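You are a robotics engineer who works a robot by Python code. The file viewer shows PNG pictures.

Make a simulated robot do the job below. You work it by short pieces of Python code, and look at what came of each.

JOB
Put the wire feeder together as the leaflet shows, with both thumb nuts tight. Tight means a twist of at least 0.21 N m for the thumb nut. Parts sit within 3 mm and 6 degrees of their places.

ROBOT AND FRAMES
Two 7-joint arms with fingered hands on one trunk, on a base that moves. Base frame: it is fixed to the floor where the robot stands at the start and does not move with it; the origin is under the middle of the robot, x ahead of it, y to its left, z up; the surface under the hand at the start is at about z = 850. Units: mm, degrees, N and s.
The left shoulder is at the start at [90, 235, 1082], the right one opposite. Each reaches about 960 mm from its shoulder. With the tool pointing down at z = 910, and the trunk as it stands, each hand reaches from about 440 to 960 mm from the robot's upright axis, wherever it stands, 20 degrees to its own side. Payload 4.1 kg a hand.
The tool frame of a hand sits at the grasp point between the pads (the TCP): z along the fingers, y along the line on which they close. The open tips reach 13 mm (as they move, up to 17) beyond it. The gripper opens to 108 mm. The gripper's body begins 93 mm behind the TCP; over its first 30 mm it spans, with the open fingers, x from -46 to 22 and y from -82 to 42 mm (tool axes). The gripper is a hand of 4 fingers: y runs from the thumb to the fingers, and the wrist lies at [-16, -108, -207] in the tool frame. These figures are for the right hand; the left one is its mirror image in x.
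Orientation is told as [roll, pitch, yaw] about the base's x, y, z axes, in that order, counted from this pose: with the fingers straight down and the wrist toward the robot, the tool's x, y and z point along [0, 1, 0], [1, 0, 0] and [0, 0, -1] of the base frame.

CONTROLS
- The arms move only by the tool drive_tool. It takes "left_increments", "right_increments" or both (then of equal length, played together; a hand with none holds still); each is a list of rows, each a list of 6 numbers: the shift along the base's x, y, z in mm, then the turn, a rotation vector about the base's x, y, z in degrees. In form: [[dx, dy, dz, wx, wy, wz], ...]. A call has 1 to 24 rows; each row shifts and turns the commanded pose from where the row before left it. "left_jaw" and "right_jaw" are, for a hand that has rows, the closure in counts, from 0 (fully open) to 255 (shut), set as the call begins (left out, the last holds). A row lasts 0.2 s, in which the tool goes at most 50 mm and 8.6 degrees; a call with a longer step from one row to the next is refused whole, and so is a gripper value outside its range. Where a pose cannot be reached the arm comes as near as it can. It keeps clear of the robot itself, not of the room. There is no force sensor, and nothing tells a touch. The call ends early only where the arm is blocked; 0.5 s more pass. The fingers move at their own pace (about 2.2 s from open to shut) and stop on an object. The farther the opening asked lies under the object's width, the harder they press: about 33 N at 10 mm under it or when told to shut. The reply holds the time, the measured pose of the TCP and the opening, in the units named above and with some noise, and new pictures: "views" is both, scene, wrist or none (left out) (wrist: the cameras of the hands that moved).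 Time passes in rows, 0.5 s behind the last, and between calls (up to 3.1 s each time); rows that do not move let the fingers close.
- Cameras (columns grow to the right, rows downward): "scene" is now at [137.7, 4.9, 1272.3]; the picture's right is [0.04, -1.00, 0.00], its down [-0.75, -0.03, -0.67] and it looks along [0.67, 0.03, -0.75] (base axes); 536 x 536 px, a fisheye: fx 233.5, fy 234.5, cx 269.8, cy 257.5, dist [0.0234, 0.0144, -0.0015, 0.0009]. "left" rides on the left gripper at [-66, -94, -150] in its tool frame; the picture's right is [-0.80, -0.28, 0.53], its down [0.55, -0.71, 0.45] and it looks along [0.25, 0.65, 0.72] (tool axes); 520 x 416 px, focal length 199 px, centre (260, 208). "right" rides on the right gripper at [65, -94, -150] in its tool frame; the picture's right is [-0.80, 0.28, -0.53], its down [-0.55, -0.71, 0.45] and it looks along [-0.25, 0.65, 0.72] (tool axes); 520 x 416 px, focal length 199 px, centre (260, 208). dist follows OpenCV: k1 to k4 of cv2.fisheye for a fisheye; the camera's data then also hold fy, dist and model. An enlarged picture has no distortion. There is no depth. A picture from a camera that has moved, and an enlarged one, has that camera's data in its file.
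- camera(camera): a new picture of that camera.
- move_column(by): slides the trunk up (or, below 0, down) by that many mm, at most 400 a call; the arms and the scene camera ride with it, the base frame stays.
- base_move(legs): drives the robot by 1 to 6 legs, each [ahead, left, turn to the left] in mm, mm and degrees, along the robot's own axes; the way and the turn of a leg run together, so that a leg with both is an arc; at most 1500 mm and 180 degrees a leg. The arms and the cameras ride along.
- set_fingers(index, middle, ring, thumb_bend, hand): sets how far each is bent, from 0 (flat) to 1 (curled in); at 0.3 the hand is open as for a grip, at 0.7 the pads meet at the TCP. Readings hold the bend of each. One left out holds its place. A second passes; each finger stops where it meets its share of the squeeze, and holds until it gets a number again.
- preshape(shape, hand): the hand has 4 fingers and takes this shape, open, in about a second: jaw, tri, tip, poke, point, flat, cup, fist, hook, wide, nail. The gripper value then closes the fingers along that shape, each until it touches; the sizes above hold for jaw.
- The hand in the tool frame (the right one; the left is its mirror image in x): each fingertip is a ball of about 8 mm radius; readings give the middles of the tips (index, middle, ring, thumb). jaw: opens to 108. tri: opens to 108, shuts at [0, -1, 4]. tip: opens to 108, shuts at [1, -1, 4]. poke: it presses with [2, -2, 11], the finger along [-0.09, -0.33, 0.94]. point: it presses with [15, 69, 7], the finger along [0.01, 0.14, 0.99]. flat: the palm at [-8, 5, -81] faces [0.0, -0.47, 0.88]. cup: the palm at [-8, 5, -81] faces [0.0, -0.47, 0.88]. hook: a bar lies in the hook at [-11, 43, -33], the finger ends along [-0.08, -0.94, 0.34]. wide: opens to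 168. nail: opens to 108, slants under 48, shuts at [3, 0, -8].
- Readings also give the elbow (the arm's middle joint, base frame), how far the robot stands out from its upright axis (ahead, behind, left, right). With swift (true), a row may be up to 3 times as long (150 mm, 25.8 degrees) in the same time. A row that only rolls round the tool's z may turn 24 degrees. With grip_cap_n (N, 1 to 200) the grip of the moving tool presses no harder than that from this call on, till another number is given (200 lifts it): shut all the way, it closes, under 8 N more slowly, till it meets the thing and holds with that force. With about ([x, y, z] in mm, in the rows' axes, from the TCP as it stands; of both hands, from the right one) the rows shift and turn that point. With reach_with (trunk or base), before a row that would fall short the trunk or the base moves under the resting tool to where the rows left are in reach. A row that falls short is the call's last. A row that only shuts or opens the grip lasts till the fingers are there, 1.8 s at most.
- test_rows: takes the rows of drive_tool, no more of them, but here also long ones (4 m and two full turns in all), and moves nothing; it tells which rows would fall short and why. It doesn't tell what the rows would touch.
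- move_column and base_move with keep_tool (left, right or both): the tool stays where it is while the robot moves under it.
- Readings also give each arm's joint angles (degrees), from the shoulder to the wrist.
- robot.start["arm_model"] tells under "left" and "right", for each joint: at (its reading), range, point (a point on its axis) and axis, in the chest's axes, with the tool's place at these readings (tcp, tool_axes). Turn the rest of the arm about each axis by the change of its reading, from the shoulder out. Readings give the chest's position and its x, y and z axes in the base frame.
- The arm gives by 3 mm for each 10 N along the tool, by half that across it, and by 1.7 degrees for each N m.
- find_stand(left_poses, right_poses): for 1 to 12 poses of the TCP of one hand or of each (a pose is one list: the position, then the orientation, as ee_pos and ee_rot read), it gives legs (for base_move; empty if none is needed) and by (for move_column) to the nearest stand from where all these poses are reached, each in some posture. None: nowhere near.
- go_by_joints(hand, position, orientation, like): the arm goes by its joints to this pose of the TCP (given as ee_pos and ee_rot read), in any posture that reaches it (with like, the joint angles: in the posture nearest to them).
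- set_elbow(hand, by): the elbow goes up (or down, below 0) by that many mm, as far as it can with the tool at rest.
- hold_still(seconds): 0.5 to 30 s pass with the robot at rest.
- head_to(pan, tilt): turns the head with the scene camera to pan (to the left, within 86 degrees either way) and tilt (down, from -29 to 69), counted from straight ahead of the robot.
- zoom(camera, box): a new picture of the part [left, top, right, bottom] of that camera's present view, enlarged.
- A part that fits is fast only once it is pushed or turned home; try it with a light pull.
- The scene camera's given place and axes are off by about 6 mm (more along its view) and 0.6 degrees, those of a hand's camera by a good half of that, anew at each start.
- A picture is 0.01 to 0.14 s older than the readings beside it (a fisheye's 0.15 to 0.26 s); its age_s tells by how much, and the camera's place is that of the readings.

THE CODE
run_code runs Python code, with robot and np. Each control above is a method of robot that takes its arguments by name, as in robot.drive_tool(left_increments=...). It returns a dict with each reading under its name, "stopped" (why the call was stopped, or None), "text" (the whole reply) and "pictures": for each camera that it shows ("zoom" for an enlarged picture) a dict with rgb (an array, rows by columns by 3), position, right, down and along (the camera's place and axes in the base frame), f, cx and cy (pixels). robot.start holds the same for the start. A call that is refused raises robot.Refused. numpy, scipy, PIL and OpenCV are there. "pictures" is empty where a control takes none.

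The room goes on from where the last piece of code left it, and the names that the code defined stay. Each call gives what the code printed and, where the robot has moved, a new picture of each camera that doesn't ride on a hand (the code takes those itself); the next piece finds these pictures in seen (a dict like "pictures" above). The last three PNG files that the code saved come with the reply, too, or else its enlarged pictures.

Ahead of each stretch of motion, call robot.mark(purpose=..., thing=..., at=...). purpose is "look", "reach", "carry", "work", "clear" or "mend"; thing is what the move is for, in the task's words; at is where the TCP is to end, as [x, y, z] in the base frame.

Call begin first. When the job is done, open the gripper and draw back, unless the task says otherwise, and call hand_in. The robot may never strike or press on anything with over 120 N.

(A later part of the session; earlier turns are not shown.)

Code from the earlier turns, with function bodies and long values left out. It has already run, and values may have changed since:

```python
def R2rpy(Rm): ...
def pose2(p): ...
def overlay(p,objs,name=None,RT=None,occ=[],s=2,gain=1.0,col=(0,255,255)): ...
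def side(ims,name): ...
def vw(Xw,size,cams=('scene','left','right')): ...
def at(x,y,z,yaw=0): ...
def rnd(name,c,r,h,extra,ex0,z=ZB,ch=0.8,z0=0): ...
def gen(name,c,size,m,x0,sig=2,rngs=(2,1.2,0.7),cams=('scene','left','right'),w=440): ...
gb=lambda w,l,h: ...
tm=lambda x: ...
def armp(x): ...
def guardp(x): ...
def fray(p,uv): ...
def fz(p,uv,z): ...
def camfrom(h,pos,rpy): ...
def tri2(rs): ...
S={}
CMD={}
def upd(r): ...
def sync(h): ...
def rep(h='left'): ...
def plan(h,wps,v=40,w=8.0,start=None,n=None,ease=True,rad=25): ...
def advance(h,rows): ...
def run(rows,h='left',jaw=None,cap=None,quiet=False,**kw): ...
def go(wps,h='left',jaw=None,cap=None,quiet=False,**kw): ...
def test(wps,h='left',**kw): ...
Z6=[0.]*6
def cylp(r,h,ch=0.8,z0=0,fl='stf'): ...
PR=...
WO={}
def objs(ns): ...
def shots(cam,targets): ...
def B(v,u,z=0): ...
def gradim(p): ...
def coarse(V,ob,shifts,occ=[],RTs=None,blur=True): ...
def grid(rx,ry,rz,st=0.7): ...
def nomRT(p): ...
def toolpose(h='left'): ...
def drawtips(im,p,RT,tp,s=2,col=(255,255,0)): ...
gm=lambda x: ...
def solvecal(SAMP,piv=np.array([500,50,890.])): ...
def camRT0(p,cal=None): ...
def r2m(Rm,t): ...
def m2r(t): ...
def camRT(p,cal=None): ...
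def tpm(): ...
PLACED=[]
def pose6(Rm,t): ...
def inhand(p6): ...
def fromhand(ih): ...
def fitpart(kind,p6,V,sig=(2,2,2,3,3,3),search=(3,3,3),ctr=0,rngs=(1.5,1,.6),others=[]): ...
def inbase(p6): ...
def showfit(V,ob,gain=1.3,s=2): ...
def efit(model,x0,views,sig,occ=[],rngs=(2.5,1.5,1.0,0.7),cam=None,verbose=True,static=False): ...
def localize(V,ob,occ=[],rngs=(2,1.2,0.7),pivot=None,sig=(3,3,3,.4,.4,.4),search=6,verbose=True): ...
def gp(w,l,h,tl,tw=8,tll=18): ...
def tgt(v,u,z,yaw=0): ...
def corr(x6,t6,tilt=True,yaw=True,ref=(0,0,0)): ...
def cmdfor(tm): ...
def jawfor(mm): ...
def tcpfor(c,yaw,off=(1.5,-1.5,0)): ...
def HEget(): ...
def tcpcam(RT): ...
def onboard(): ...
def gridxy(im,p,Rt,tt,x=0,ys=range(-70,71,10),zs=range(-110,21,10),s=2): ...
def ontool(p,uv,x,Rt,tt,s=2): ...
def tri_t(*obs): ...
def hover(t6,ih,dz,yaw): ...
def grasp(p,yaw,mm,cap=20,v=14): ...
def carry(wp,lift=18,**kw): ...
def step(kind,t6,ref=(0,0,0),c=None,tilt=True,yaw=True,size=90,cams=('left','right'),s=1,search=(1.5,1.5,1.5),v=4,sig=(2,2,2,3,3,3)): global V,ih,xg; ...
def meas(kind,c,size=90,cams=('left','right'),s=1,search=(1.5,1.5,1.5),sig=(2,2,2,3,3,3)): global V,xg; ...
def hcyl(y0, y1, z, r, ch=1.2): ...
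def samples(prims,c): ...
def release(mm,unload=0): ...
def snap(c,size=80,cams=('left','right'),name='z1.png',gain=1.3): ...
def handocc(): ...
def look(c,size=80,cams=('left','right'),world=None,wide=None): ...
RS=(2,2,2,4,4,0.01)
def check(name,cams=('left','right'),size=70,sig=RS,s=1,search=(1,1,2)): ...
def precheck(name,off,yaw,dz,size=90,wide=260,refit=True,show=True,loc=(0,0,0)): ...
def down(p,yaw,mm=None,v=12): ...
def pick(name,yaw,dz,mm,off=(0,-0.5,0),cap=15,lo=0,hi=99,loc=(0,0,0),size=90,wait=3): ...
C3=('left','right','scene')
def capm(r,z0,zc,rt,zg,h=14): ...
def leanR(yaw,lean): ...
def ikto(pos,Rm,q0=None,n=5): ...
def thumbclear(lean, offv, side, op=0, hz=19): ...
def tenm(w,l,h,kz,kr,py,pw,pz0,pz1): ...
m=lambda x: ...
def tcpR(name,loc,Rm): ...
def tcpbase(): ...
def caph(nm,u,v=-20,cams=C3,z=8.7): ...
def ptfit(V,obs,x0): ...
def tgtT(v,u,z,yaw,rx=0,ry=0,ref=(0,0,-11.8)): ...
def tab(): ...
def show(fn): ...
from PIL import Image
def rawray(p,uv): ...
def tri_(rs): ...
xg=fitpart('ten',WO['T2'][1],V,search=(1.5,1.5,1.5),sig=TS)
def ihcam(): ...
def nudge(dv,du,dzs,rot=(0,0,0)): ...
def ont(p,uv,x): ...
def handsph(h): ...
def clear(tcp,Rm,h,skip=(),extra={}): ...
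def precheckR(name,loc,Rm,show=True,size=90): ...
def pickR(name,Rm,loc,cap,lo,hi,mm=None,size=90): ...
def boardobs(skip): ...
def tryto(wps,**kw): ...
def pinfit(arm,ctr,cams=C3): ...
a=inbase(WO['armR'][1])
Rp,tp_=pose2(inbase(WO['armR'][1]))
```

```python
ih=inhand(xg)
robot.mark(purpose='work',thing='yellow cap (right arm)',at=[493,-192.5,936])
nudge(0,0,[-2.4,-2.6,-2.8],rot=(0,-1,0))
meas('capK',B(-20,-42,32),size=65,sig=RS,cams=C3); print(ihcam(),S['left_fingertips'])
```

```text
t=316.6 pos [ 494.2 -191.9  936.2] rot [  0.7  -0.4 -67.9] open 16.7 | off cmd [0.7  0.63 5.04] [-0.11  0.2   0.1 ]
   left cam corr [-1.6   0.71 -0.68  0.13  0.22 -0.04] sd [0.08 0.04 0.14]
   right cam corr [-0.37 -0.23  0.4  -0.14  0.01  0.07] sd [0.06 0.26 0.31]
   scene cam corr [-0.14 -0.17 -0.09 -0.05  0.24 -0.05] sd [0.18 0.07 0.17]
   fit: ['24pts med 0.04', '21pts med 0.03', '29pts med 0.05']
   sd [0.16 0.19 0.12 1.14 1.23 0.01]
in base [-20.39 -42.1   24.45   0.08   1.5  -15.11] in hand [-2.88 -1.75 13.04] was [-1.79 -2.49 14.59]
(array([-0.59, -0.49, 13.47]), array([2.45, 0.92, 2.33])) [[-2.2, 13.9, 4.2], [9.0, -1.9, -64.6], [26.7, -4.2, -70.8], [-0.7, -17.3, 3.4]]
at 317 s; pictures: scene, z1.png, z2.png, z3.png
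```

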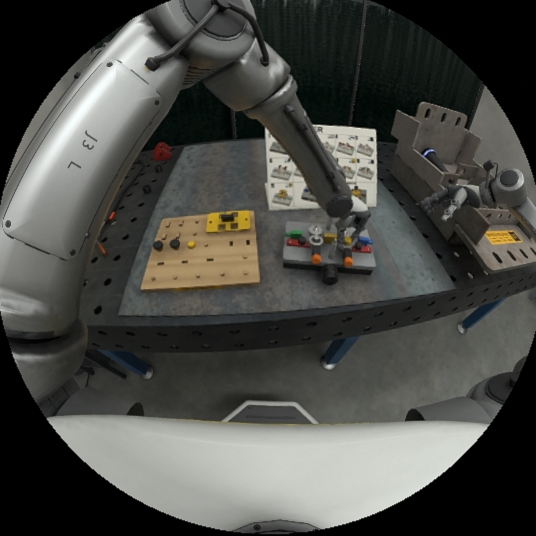

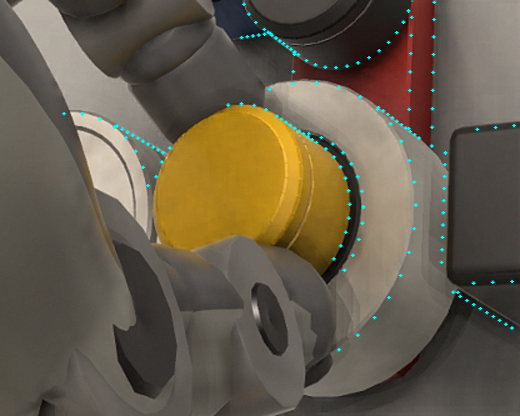

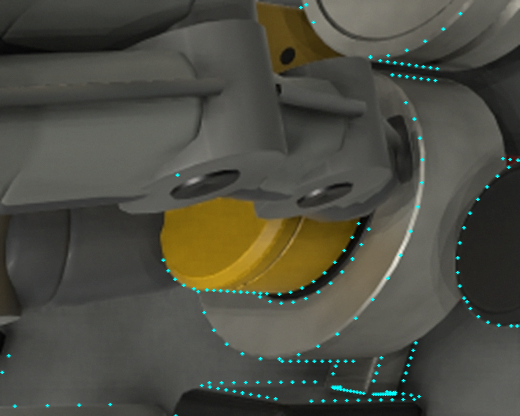

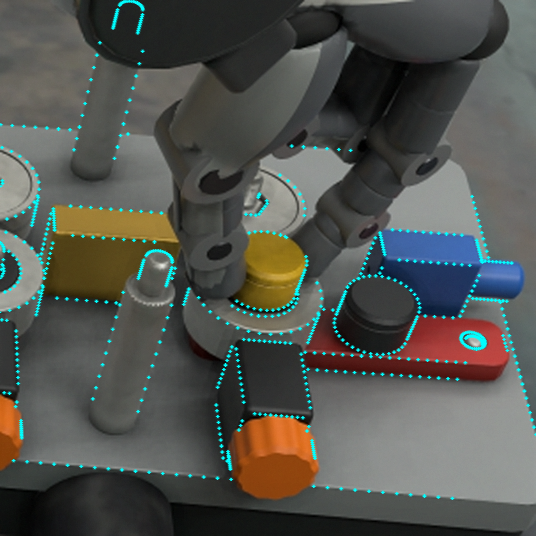

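```python
ih=inhand(xg)
run([[-0.4,0,-2.0,0,0,0],Z6])
meas('capK',B(-20,-42,32),size=65,sig=RS,cams=C3); print(ihcam(),S['left_fingertips'])
ih=inhand(xg)
run([[0,0,4.5,0,0,0],[0,0,3.8,0,0,0],Z6])
meas('capK',B(-20,-42,32),size=65,sig=RS,cams=C3,search=(1.5,1.5,3)); print(ihcam(),S['left_fingertips'])
```

```text
t=317.5 pos [ 494.4 -191.9  936. ] rot [  0.8  -0.6 -67.8] open 16.8 | off cmd [1.3  0.63 6.84] [-0.26  0.03  0.2 ]
   left cam corr [ 0.06 -0.71 -0.46 -0.01  0.34  0.01] sd [0.08 0.05 0.14]
   right cam corr [-0.43 -0.2   0.38 -0.15  0.02  0.08] sd [0.07 0.26 0.31]
   scene cam corr [-0.29 -0.28 -0.02 -0.04  0.24 -0.05] sd [0.19 0.07 0.18]
   fit: ['22pts med 0.04', '21pts med 0.03', '21pts med 0.05']
   sd [0.17 0.21 0.14 1.23 1.49 0.01]
in base [-20.43 -42.16  24.41   0.07   1.09 -15.01] in hand [-3.14 -1.84 12.86] was [-2.88 -1.75 13.04]
(array([-0.8 , -0.48, 13.41]), array([2.97, 0.98, 4.24])) [[-4.1, 13.9, 3.7], [9.0, -1.9, -64.6], [26.7, -4.2, -70.8], [-0.7, -17.3, 3.4]]
t=318.7 pos [ 492.2 -193.2  939.4] rot [  0.6  -0.3 -67.9] open 16.6 | off cmd [-0.9  -0.67  1.94] [-0.05  0.33  0.1 ]
   left cam corr [-1.49 -0.49 -0.55  0.03  0.26 -0.05] sd [0.08 0.05 0.13]
   right cam corr [-0.39 -0.24  0.29 -0.16 -0.    0.06] sd [0.06 0.26 0.3 ]
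   scene cam corr [-0.38 -0.25 -0.05 -0.06  0.22 -0.06] sd [0.18 0.07 0.18]
   fit: ['23pts med 0.04', '19pts med 0.08', '23pts med 0.03']
   sd [0.17 0.2  0.15 1.25 1.26 0.01]
in base [-20.93 -42.51  25.77   0.49   0.89 -15.11] in hand [-1.19 -2.07 14.94] was [-3.14 -1.84 12.86]
(array([-0.42, -0.31, 14.67]), array([ 2.07,  0.63, -1.44])) [[-2.0, 13.7, 3.7], [9.0, -1.9, -64.6], [26.7, -4.2, -70.8], [-0.7, -17.3, 3.4]]
at 319 s; pictures: scene, z1.png, z2.png, z3.png
```

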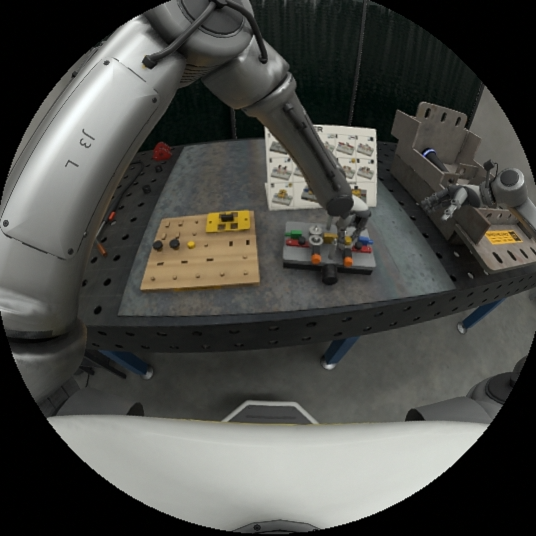

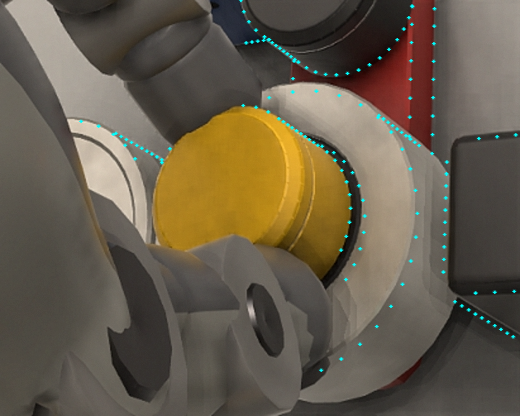

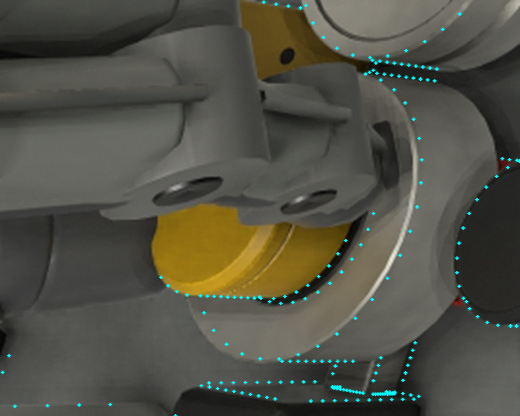

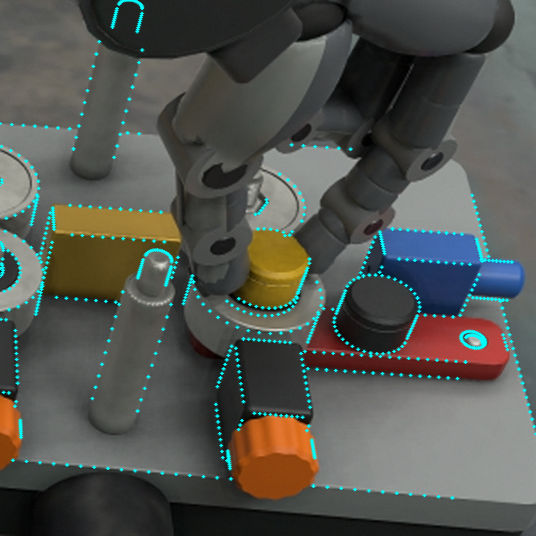

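```python
WO['capYR']=('capK',xg.copy()); PLACED.append('capYR')
x=check('prsR',cams=C3,size=70,sig=(1.5,1.5,2,3,3,0.01))
```

```text
left cam corr [-1.56 -0.49 -0.55  0.02  0.25 -0.06] sd [0.09 0.05 0.13]
   right cam corr [-0.37 -0.24  0.23 -0.15 -0.01  0.06] sd [0.07 0.28 0.31]
   scene cam corr [-0.42 -0.26 -0.07 -0.07  0.22 -0.06] sd [0.19 0.07 0.18]
   fit: ['32pts med 0.06', '36pts med 0.10', '34pts med 0.06']
   sd [0.14 0.15 0.2  0.48 0.52 0.01]
prsR in base [-20.65 -42.37   9.76   0.81  -0.9    0.  ]
at 319 s; pictures: z1.png
```

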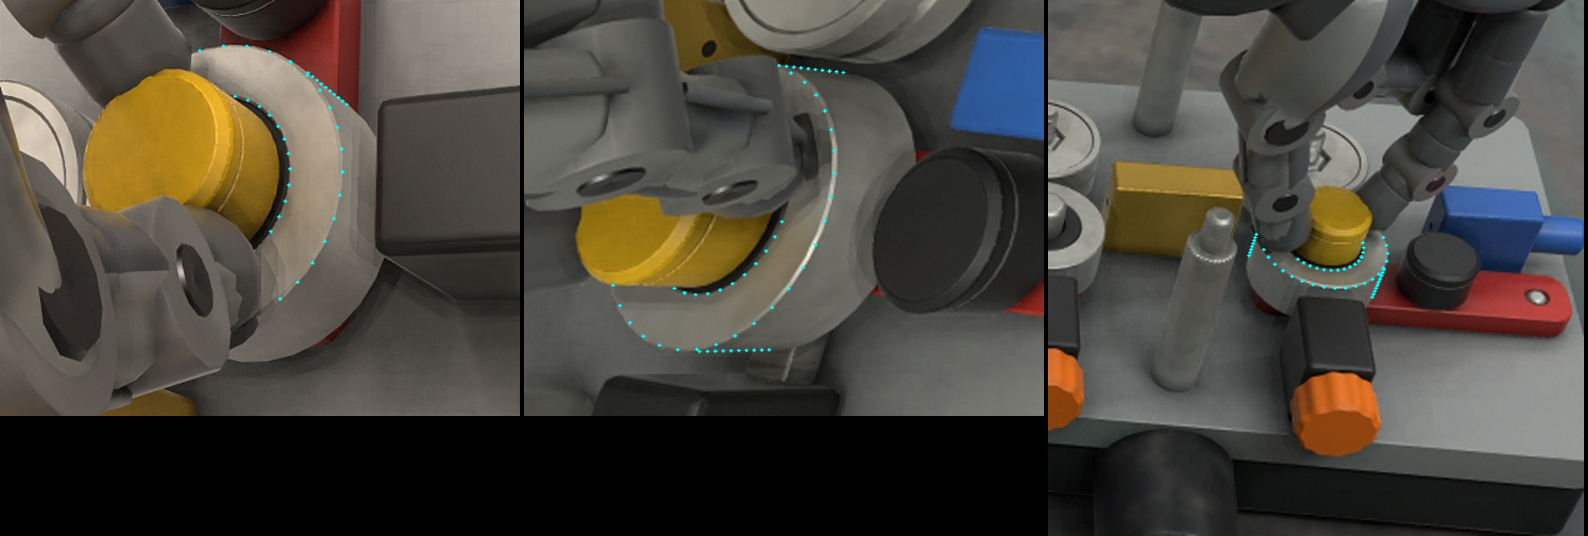

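```python
run([[0,0,-2.0,0,0,0]],quiet=True)
robot.mark(purpose='clear',thing='yellow cap (right arm)',at=[495,-190,1000])
run([Z6,Z6],jaw=jawfor(31),cap=200); print(S['left_fingertips'])
assert S['left_opening']>25
WO['capYR']=('capK',tgt(-20.6,-42,24.4,0))
Rm=leanR(-122,0); eT=R2rpy(Rm); pT=cmdfor(tcpR('capY0',(0,0,11.8),Rm))
c=CMD['left'][0]; e0=R2rpy(CMD['left'][1])
robot.mark(purpose='reach',thing='yellow cap',at=[float(x) for x in pT])
wps=[(c+[0,6,62],e0+[0,0,-5]),([510,70,990],[0,0,-105]),(pT+[0,-15,62],eT),(pT+[0,0,26],eT)]
tryto([(c+[0,0,20],e0)]+wps,v=42,w=8.3,rad=30)
```

```text
t=321.0 pos [ 493.3 -192.2  938.9] rot [  0.6  -0.3 -67.9] open 31.4 | off cmd [0.2  0.33 3.44] [-0.05  0.33  0.1 ]
[[-0.3, 22.8, 3.5], [10.4, -4.3, -53.2], [27.6, -9.0, -59.7], [0.5, -24.1, 3.1]]
14 every row is in reach | left fingertips at the last pose, as now bent (base frame): [[500.0, 234.0, 908.0], [523.0, 252.0, 964.0], [539.0, 246.0, 972.0], [525.0, 274.0, 909.0]]
at 321 s; pictures: scene
```

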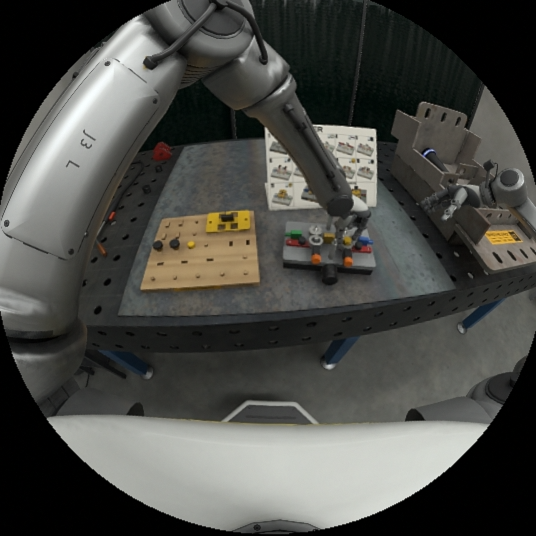

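```python
carry(wps,lift=20,rad=22)
print(precheckR('capY0',(0,0,11.8),Rm,size=70), S['left_opening'],S['left_fingertips'])
```

```text
rows 16
t=324.6 pos [515.1 252.6 910.7] rot [   0.     0.1 -121.9] open 31.5 | off cmd [ 2.72 -0.53  0.8 ] [ 0.08 -0.05  0.1 ]
[[-0.3, 22.8, 3.5], [10.2, -3.9, -50.9], [27.6, -9.0, -59.7], [0.5, -24.1, 3.1]]
   corr [0.41 1.2  0.05 0.37 0.09 0.02] tcp by camera [516.46 255.46 908.84] [  -0.35    0.49 -121.59] by reading [517.79 252.67 908.2 ]
   fit: ['31pts med 0.07']
   part shift [-0.09  0.04  0.  ]
[ -2.47  -3.6  -25.57] 31.5 [[-0.3, 22.8, 3.5], [10.2, -3.9, -50.9], [27.6, -9.0, -59.7], [0.5, -24.1, 3.1]]
at 325 s; pictures: scene, z1.png
```

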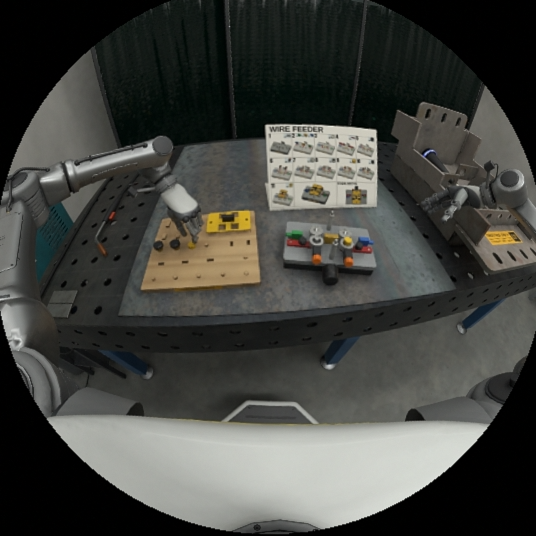

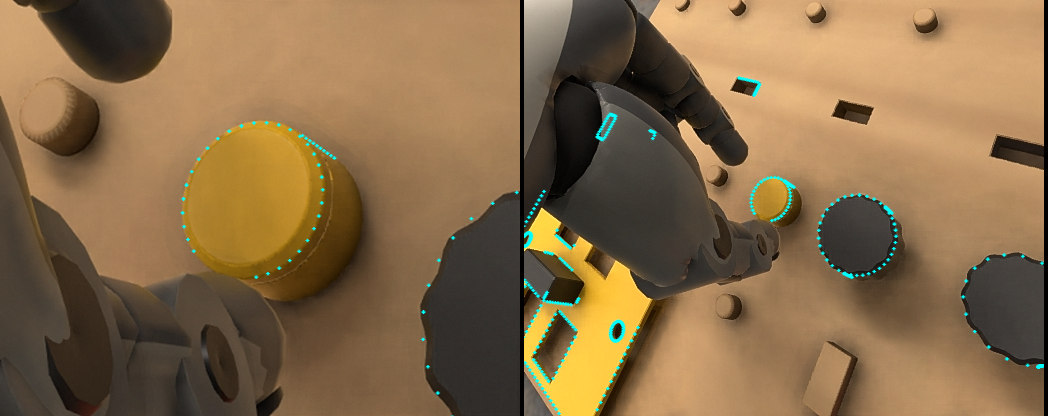

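```python
TP=np.array([0.3,-0.8,3.5])
snap(WO['nut1'][1][:3]+[0,0,14],size=60,cams=('left','scene','right'),name='z2.png',gain=2.0)
Image.open('z2.png').save('nut.png')
ih=pickR('capY0',Rm,(0,0,12.0),18,14,24,size=70)
WO.pop('capY0'); ih=(ih[0],ih[1]+[-2.3,-1,0])
RL=leanR(-112,0); eL=R2rpy(RL)
ph=cmdfor(B(-21,42.3,24+20)-RL@ih[1])
robot.mark(purpose='carry',thing='yellow cap (left arm)',at=[float(x) for x in ph-[0,0,20]])
carry([([512,190,962],[0,0,-120]),(ph+[0,60,32],eL),(ph+[0,2,24],eL),(ph,eL)],lift=18,rad=25)
meas('capK',B(-20,42,45),size=75,sig=RS,cams=C3,search=(3,3,3)); print(ihcam())
pinL=pinfit('armL',(-20.9,42.1))
Image.open('nut.png').save('z2.png')
```

```text
corr [0.4  1.2  0.06 0.38 0.09 0.03] tcp by camera [516.45 255.46 908.85] [  -0.35    0.5  -121.59] by reading [517.79 252.67 908.2 ]
   fit: ['30pts med 0.08']
   part shift [-0.1   0.04  0.  ]
descent [ -2.21  -3.76 -25.37]
t=325.9 pos [512.9 250.2 887.5] rot [  -0.1    0.1 -121.9] open 31.5 | off cmd [2.29 0.08 2.37] [0.14 0.03 0.1 ]
   corr [-0.3  -0.01  0.    0.27  0.01 -0.09] tcp by camera [514.07 252.18 884.49] [  -0.37    0.41 -121.53] by reading [515.61 250.3  885.  ]
   fit: ['45pts med 0.05']
   part shift [-0.03  0.03  0.  ]
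rest [ 0.24 -0.48 -1.48]
t=327.2 pos [510.7 248.6 887.1] rot [  -0.1    0.1 -121.9] open 17.5 | off cmd [-0.08 -1.19  3.01] [0.14 0.03 0.1 ]
[[-2.1, 14.4, 3.5], [10.1, -4.6, -54.3], [27.3, -7.6, -64.2], [0.1, -18.3, 2.9]]
rows 14
t=331.2 pos [ 498.  -106.5  959.2] rot [  -0.1    0.  -111.8] open 17.4 | off cmd [-1.65  1.71  2.65] [0.04 0.09 0.2 ]
[[-1.5, 14.0, 4.0], [9.0, -3.1, -64.0], [28.1, -3.4, -70.0], [-0.1, -16.9, 2.7]]
   left cam corr [-0.2   1.78 -0.84  0.22  0.16  0.09] sd [0.08 0.1  0.18]
   right cam corr [-0.44 -0.11  0.03 -0.15 -0.02 -0.  ] sd [0.07 0.24 0.24]
   scene cam corr [-0.65 -0.1   0.24 -0.06  0.25 -0.05] sd [0.19 0.07 0.2 ]
   fit: ['26pts med 0.03', '21pts med 0.04', '16pts med 0.10']
   sd [0.15 0.31 0.14 1.94 1.17 0.01]
in base [-20.68  45.11  44.62   1.84  -0.14  14.97] in hand [-0.71 -1.94 16.03] was [-2.  -1.8 15.5]
(array([ 1.4 , -0.53, 16.17]), array([ 0.94,  3.68, -0.18]))
   left cam corr [-0.25  1.84 -0.82  0.22  0.16  0.08] sd [0.07 0.09 0.18]
   right cam corr [-0.43 -0.14  0.02 -0.15 -0.02  0.  ] sd [0.08 0.26 0.25]
   scene cam corr [-0.71 -0.1   0.25 -0.06  0.26 -0.06] sd [0.2  0.08 0.21]
   fit: ['6pts med 0.01', '15pts med 0.09', '18pts med 0.11']
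pin [-21.14  42.21] [0.1  0.12]
at 331 s; pictures: scene, z3.png, z1.png, z2.png
```

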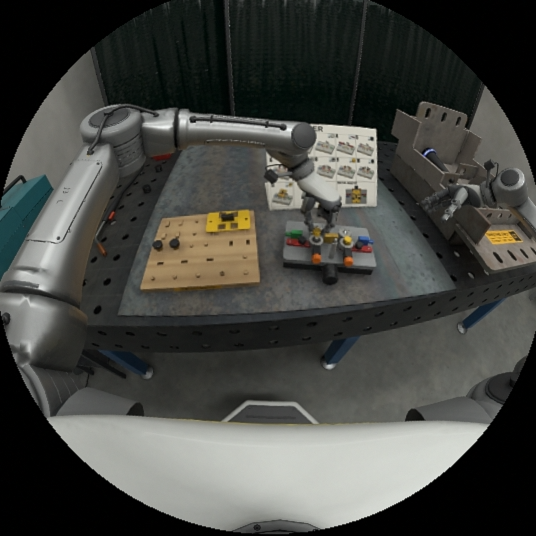

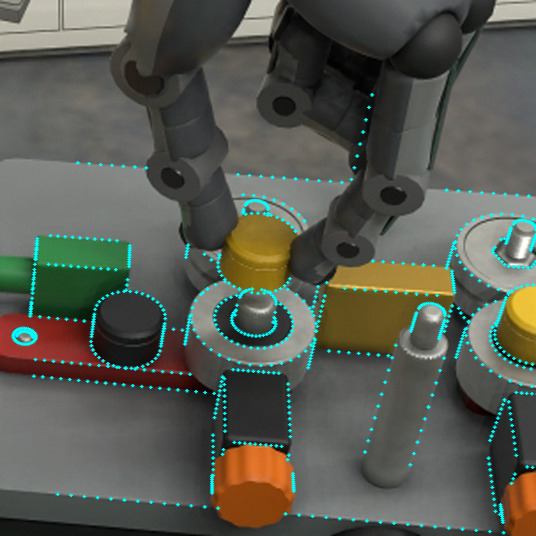

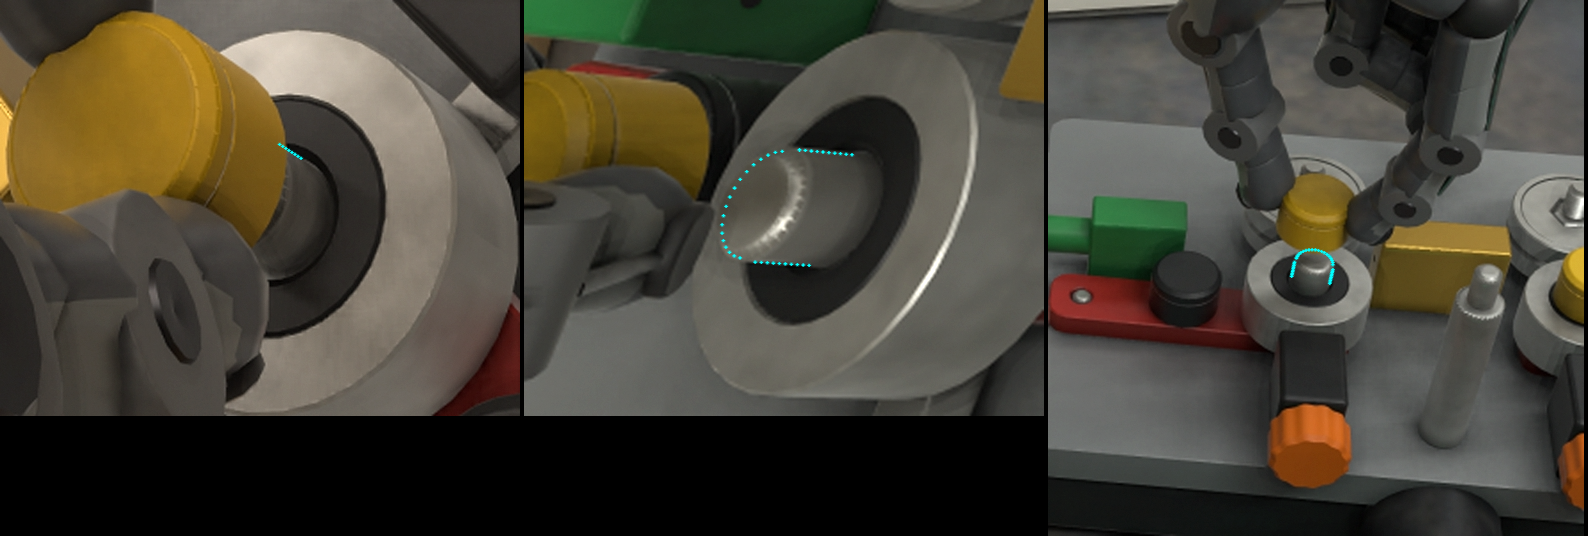

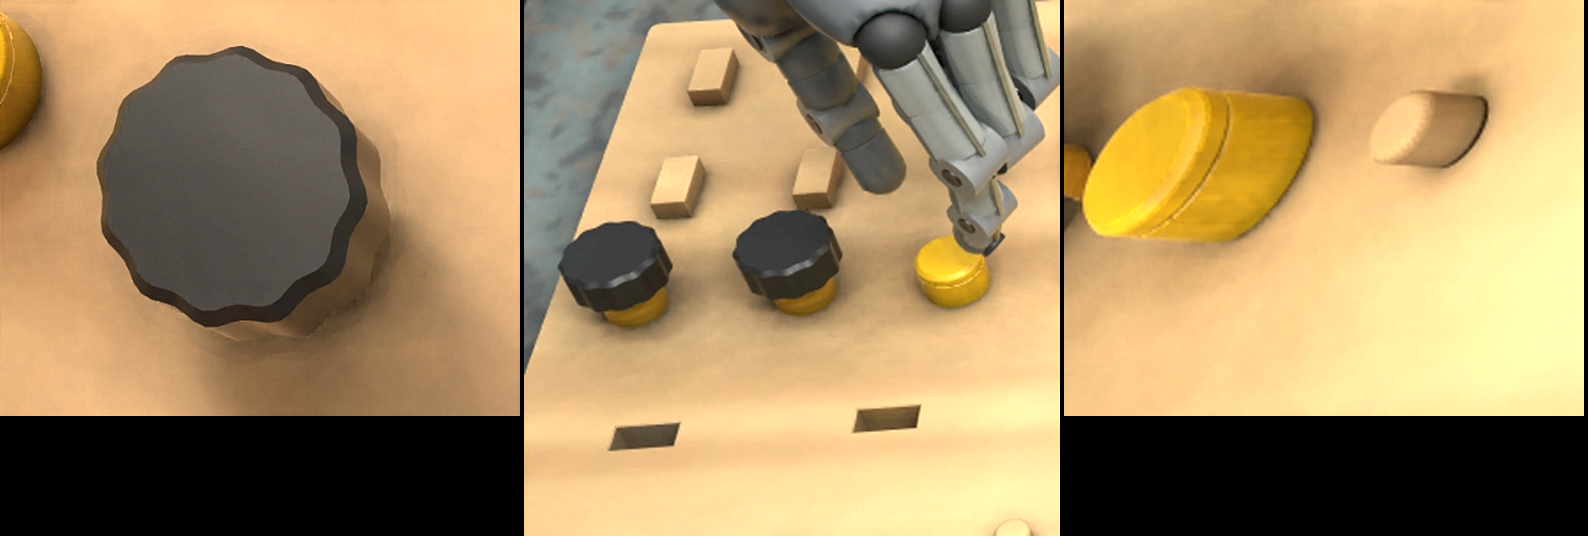

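```python
ih=inhand(xg)
nudge(-0.3,-2.2,[-4.5,-3.6,-2])
meas('capK',B(-20,42,38),size=65,sig=RS,cams=C3,search=(2,2,2)); print(ihcam())
```

```text
t=332.5 pos [ 499.3 -110.1  949.6] rot [  -0.1    0.  -111.8] open 17.4 | off cmd [0.12 0.27 3.15] [0.04 0.09 0.2 ]
   left cam corr [ 0.23 -0.41 -0.78  0.14  0.11  0.08] sd [0.07 0.1  0.17]
   right cam corr [-0.43 -0.1   0.01 -0.15 -0.01  0.02] sd [0.08 0.26 0.26]
   scene cam corr [-0.31 -0.1  -0.13 -0.06  0.24  0.05] sd [0.2  0.07 0.2 ]
   fit: ['21pts med 0.06', '20pts med 0.06', '22pts med 0.05']
   sd [0.16 0.26 0.12 1.7  1.17 0.01]
in base [-19.56  42.35  34.95   2.66  -0.43  14.97] in hand [-1.38 -2.47 16.1 ] was [-0.71 -1.94 16.03]
(array([ 1.17, -1.04, 15.77]), array([ 2.31,  2.45, -0.15]))
at 333 s; pictures: scene, z1.png, z2.png, z3.png
```

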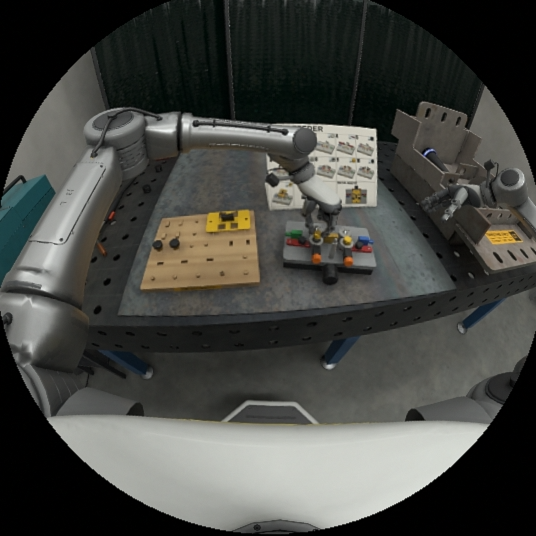

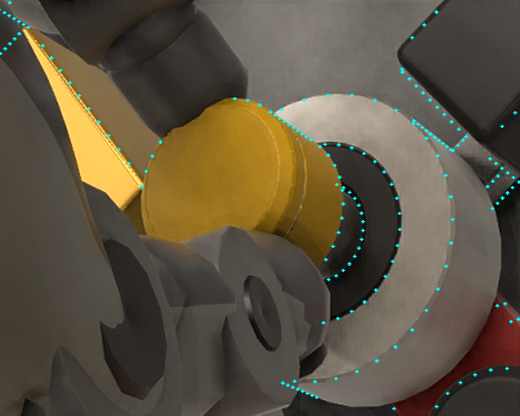

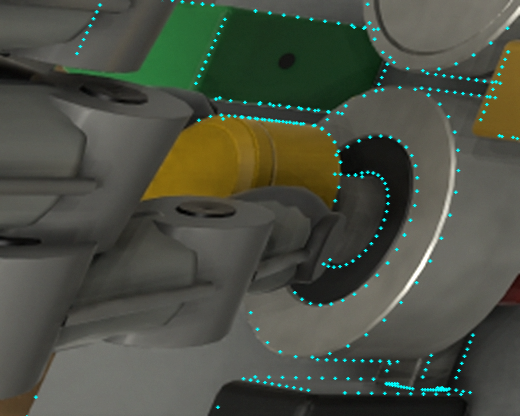

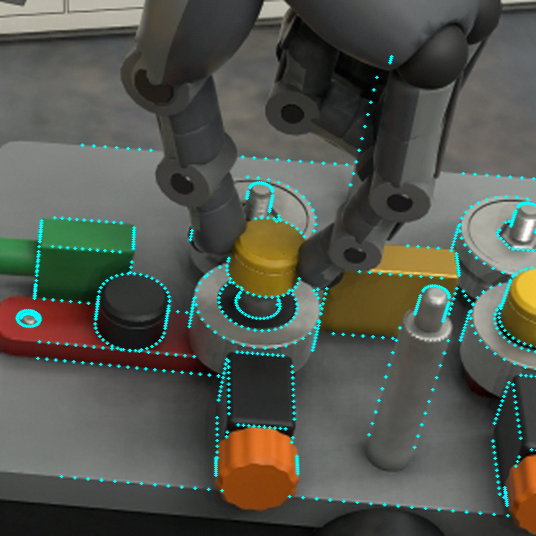

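```python
ih=inhand(xg)
nudge(-1.3,-0.1,[-0.5,-2.2,-3.3])
meas('capK',B(-20,42,34),size=65,sig=RS,cams=C3,search=(2,2,2.5)); print(ihcam())
```

```text
t=333.8 pos [ 497.8 -109.7  944.3] rot [  -0.1    0.  -111.8] open 17.6 | off cmd [-0.07  0.67  3.85] [0.04 0.09 0.2 ]
   left cam corr [-1.63  0.46 -0.77 -0.    0.32  0.09] sd [0.07 0.11 0.21]
   right cam corr [-0.47 -0.29  0.25 -0.17  0.01  0.02] sd [0.08 0.28 0.29]
   scene cam corr [-0.75 -0.08  0.3  -0.07  0.25 -0.03] sd [0.2  0.07 0.2 ]
   fit: ['25pts med 0.03', '20pts med 0.03', '18pts med 0.06']
   sd [0.14 0.27 0.13 1.84 1.1  0.01]
in base [-20.98  42.09  29.05   1.88   0.44  14.97] in hand [-1.11 -1.99 16.7 ] was [-1.38 -2.47 16.1 ]
(array([ 1.17, -0.6 , 16.23]), array([2.38, 2.78, 0.41]))
at 334 s; pictures: scene, z1.png, z2.png, z3.png
```

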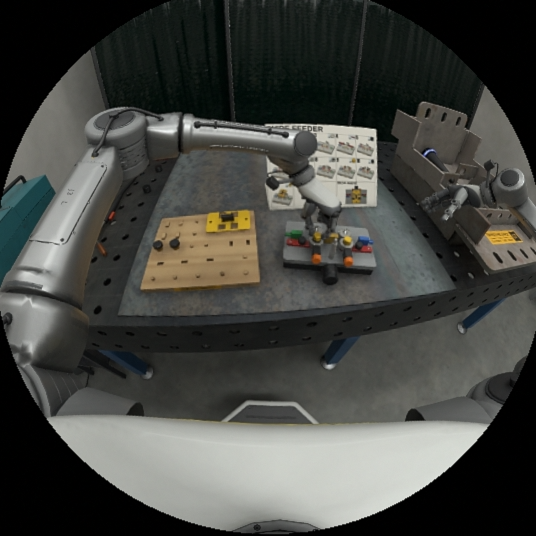

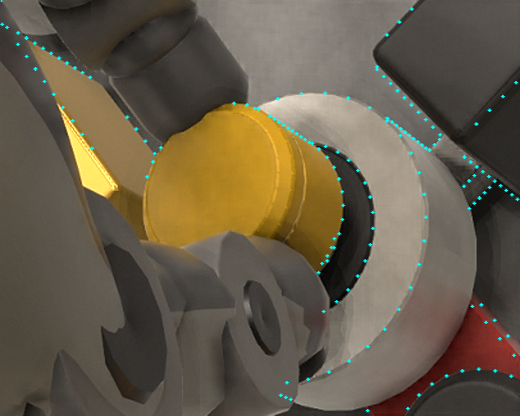

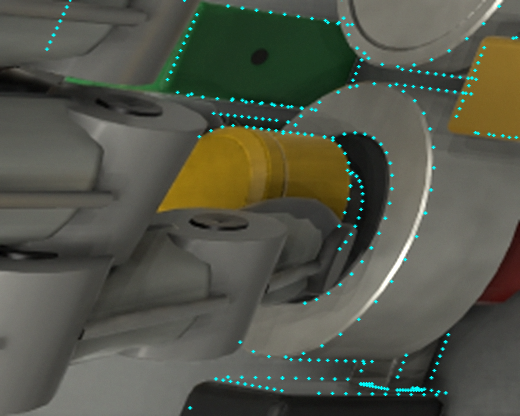

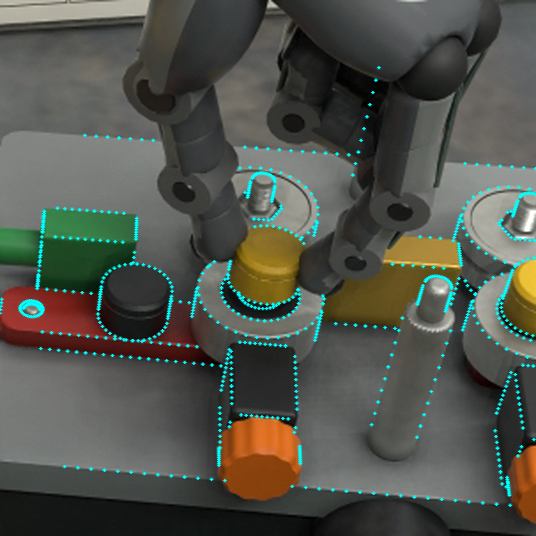

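```python
ih=inhand(xg)
robot.mark(purpose='work',thing='yellow cap (left arm)',at=[498,-110,938])
nudge(0,0,[-3.2,-2.8,-2.8,-2.6])
meas('capK',B(-20,42,32),size=65,sig=RS,cams=C3,search=(1.5,1.5,3)); print(ihcam(),S['left_fingertips'])
if inbase(xg)[2]<25.3:
    ih=inhand(xg)
    run([[0,0,4.5,0,0,0],[0,0,4.0,0,0,0],Z6])
    meas('capK',B(-20,42,32),size=65,sig=RS,cams=C3,search=(1.5,1.5,3)); print(ihcam(),S['left_fingertips'])
    WO['capYL']=('capK',xg.copy()); PLACED.append('capYL')
    x=check('prsL',cams=C3,size=70,sig=(1.5,1.5,2,3,3,0.01))
```

```text
t=335.3 pos [ 499.  -109.8  936.7] rot [   0.1    0.1 -111.7] open 18.2 | off cmd [1.13 0.57 7.65] [ 0.06 -0.13  0.3 ]
   left cam corr [-0.77  1.1  -0.57  0.25  0.12  0.07] sd [0.06 0.09 0.18]
   right cam corr [-1.66  0.33 -0.46 -0.12  0.14  0.08] sd [0.09 0.27 0.27]
   scene cam corr [-0.14 -0.02 -0.17 -0.07  0.25  0.  ] sd [0.2  0.07 0.2 ]
   fit: ['23pts med 0.05', '19pts med 0.04', '25pts med 0.03']
   sd [0.14 0.22 0.11 1.64 1.02 0.01]
in base [-20.99  41.83  24.62   1.17   0.16  15.07] in hand [-2.24 -1.36 13.53] was [-1.11 -1.99 16.7 ]
(array([ 0.58, -0.97, 13.79]), array([2.7 , 1.95, 4.93])) [[-2.3, 13.8, 3.4], [9.0, -3.1, -64.0], [28.1, -3.4, -70.0], [-0.1, -17.2, 1.9]]
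t=336.4 pos [ 498.  -110.9  939.9] rot [   0.    -0.1 -111.7] open 17.8 | off cmd [ 0.13 -0.53  2.35] [-0.09  0.04  0.3 ]
   left cam corr [-0.8  -0.6   0.7   0.21  0.18  0.06] sd [0.06 0.08 0.18]
   right cam corr [-0.6  -0.4  -1.02 -0.15  0.23  0.04] sd [0.08 0.25 0.26]
   scene cam corr [-0.8  -0.06  0.27 -0.06  0.24 -0.02] sd [0.21 0.08 0.22]
   fit: ['26pts med 0.07', '20pts med 0.05', '23pts med 0.05']
   sd [0.14 0.21 0.13 1.62 1.07 0.01]
in base [-21.24  41.74  24.86   0.22  -0.07  15.07] in hand [-1.92 -2.63 16.49] was [-2.24 -1.36 13.53]
(array([ 0.67, -0.85, 16.01]), array([ 2.44,  1.96, -1.11])) [[-2.3, 13.8, 3.4], [9.0, -3.1, -64.0], [28.1, -3.4, -70.0], [-0.1, -17.2, 1.9]]
   left cam corr [-0.85 -0.53  0.72  0.2   0.2   0.04] sd [0.06 0.08 0.18]
   right cam corr [-0.63 -0.34 -1.12 -0.13  0.22  0.03] sd [0.09 0.28 0.27]
   scene cam corr [-0.85 -0.08  0.26 -0.07  0.24 -0.02] sd [0.2  0.07 0.21]
   fit: ['32pts med 0.13', '40pts med 0.09', '37pts med 0.13']
   sd [0.14 0.16 0.12 0.43 0.45 0.01]
prsL in base [-20.95  42.     8.6    0.21  -1.16   0.  ]
at 336 s; pictures: scene, z2.png, z3.png, z1.png
```

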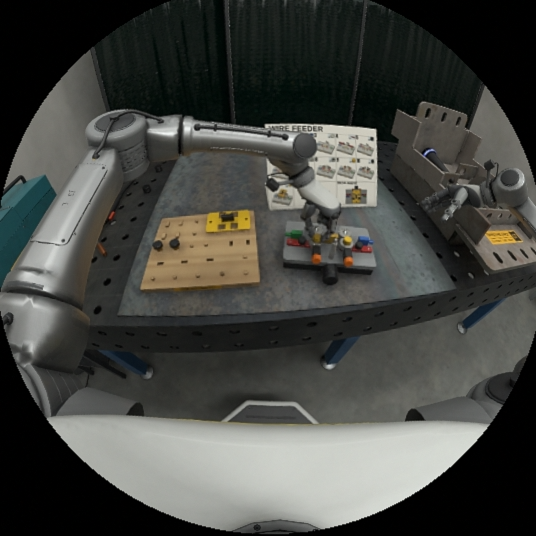

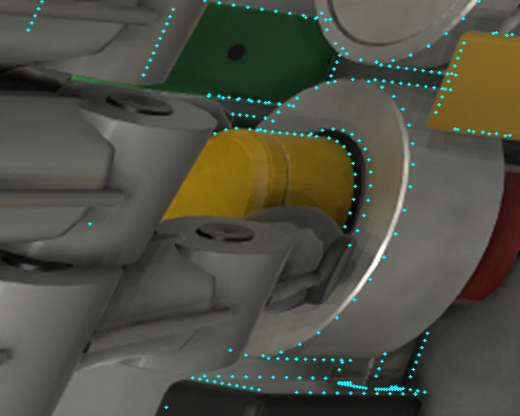

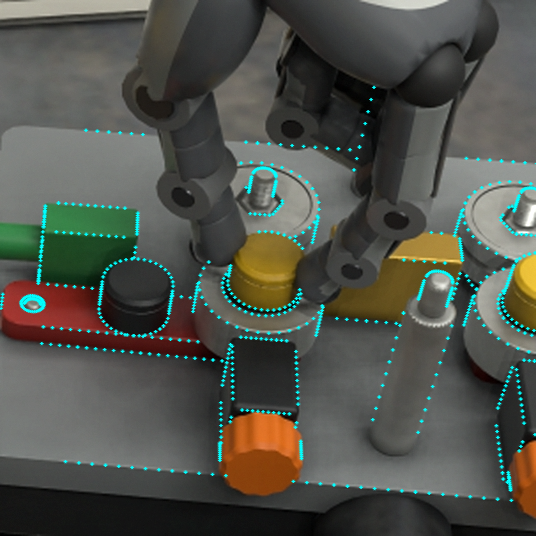

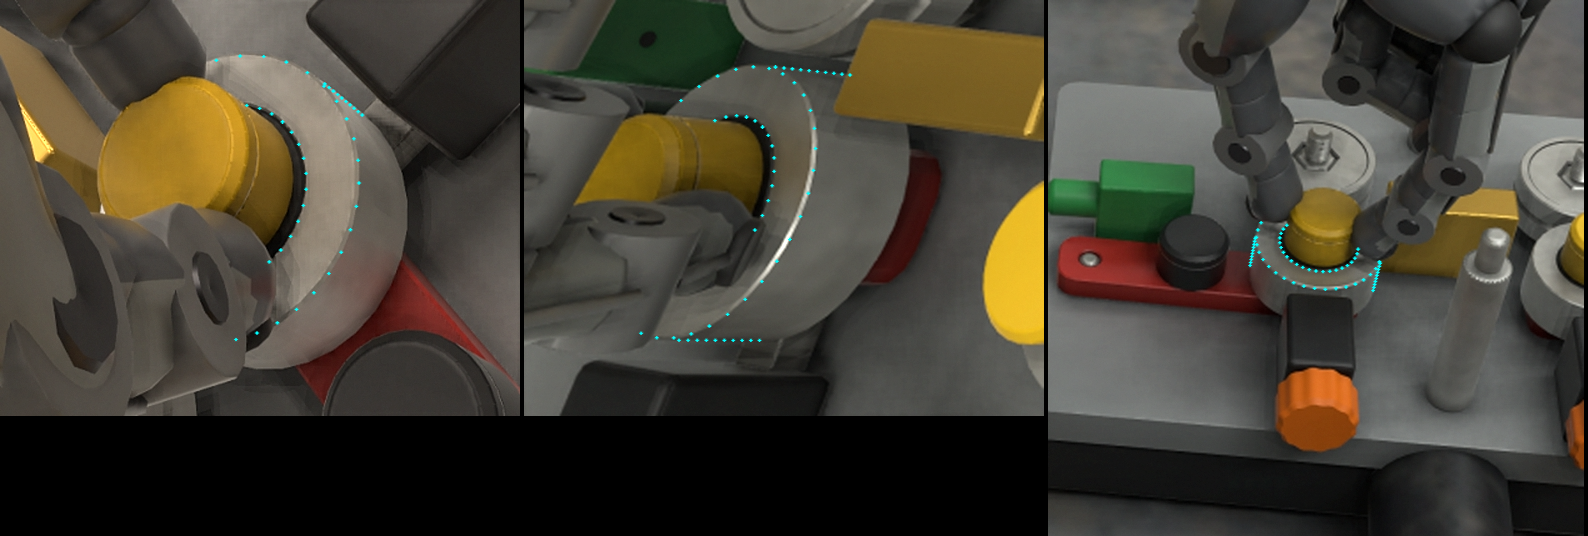

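```python
PLACED.remove('capYL'); ih=inhand(xg)
run([[0,0,2.5,0,0,0],Z6])
meas('capK',B(-20,42,32),size=65,sig=RS,cams=C3,search=(1.5,1.5,3)); print(ihcam(),S['left_fingertips'])
WO['capYL']=('capK',xg.copy()); PLACED.append('capYL')
x=check('prsL',cams=C3,size=70,sig=(1.5,1.5,2,3,3,0.01))
```

```text
t=337.3 pos [ 498.5 -109.4  940.9] rot [   0.    -0.1 -111.7] open 17.7 | off cmd [0.63 0.97 0.85] [-0.09  0.04  0.3 ]
   left cam corr [-0.47 -0.02 -0.21  0.22  0.14  0.09] sd [0.06 0.11 0.2 ]
   right cam corr [-0.51 -0.22 -1.23 -0.13  0.22  0.02] sd [0.09 0.27 0.28]
   scene cam corr [-0.79 -0.13  0.26 -0.08  0.25 -0.03] sd [0.2  0.07 0.21]
   fit: ['25pts med 0.09', '23pts med 0.05', '23pts med 0.03']
   sd [0.15 0.21 0.11 1.43 1.07 0.01]
in base [-21.14  41.92  25.16   0.26   0.58  15.07] in hand [-1.78 -1.26 17.19] was [-1.92 -2.63 16.49]
(array([ 0.49, -0.65, 17.36]), array([ 2.79,  2.25, -1.96])) [[-2.3, 13.8, 3.4], [9.0, -3.1, -64.0], [28.1, -3.4, -70.0], [-0.1, -17.2, 1.9]]
   left cam corr [-0.56  0.11  0.07 -0.04  0.21  0.09] sd [0.07 0.12 0.22]
   right cam corr [-0.61 -0.43 -1.06 -0.15  0.23  0.01] sd [0.1  0.29 0.28]
   scene cam corr [-0.89 -0.16  0.29 -0.08  0.26 -0.02] sd [0.2  0.07 0.2 ]
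   fit: ['36pts med 0.15', '37pts med 0.09', '33pts med 0.08']
   sd [0.15 0.16 0.11 0.41 0.48 0.01]
prsL in base [-21.    42.04   9.06  -0.19  -0.68   0.  ]
at 337 s; pictures: scene, z2.png, z3.png, z1.png
```

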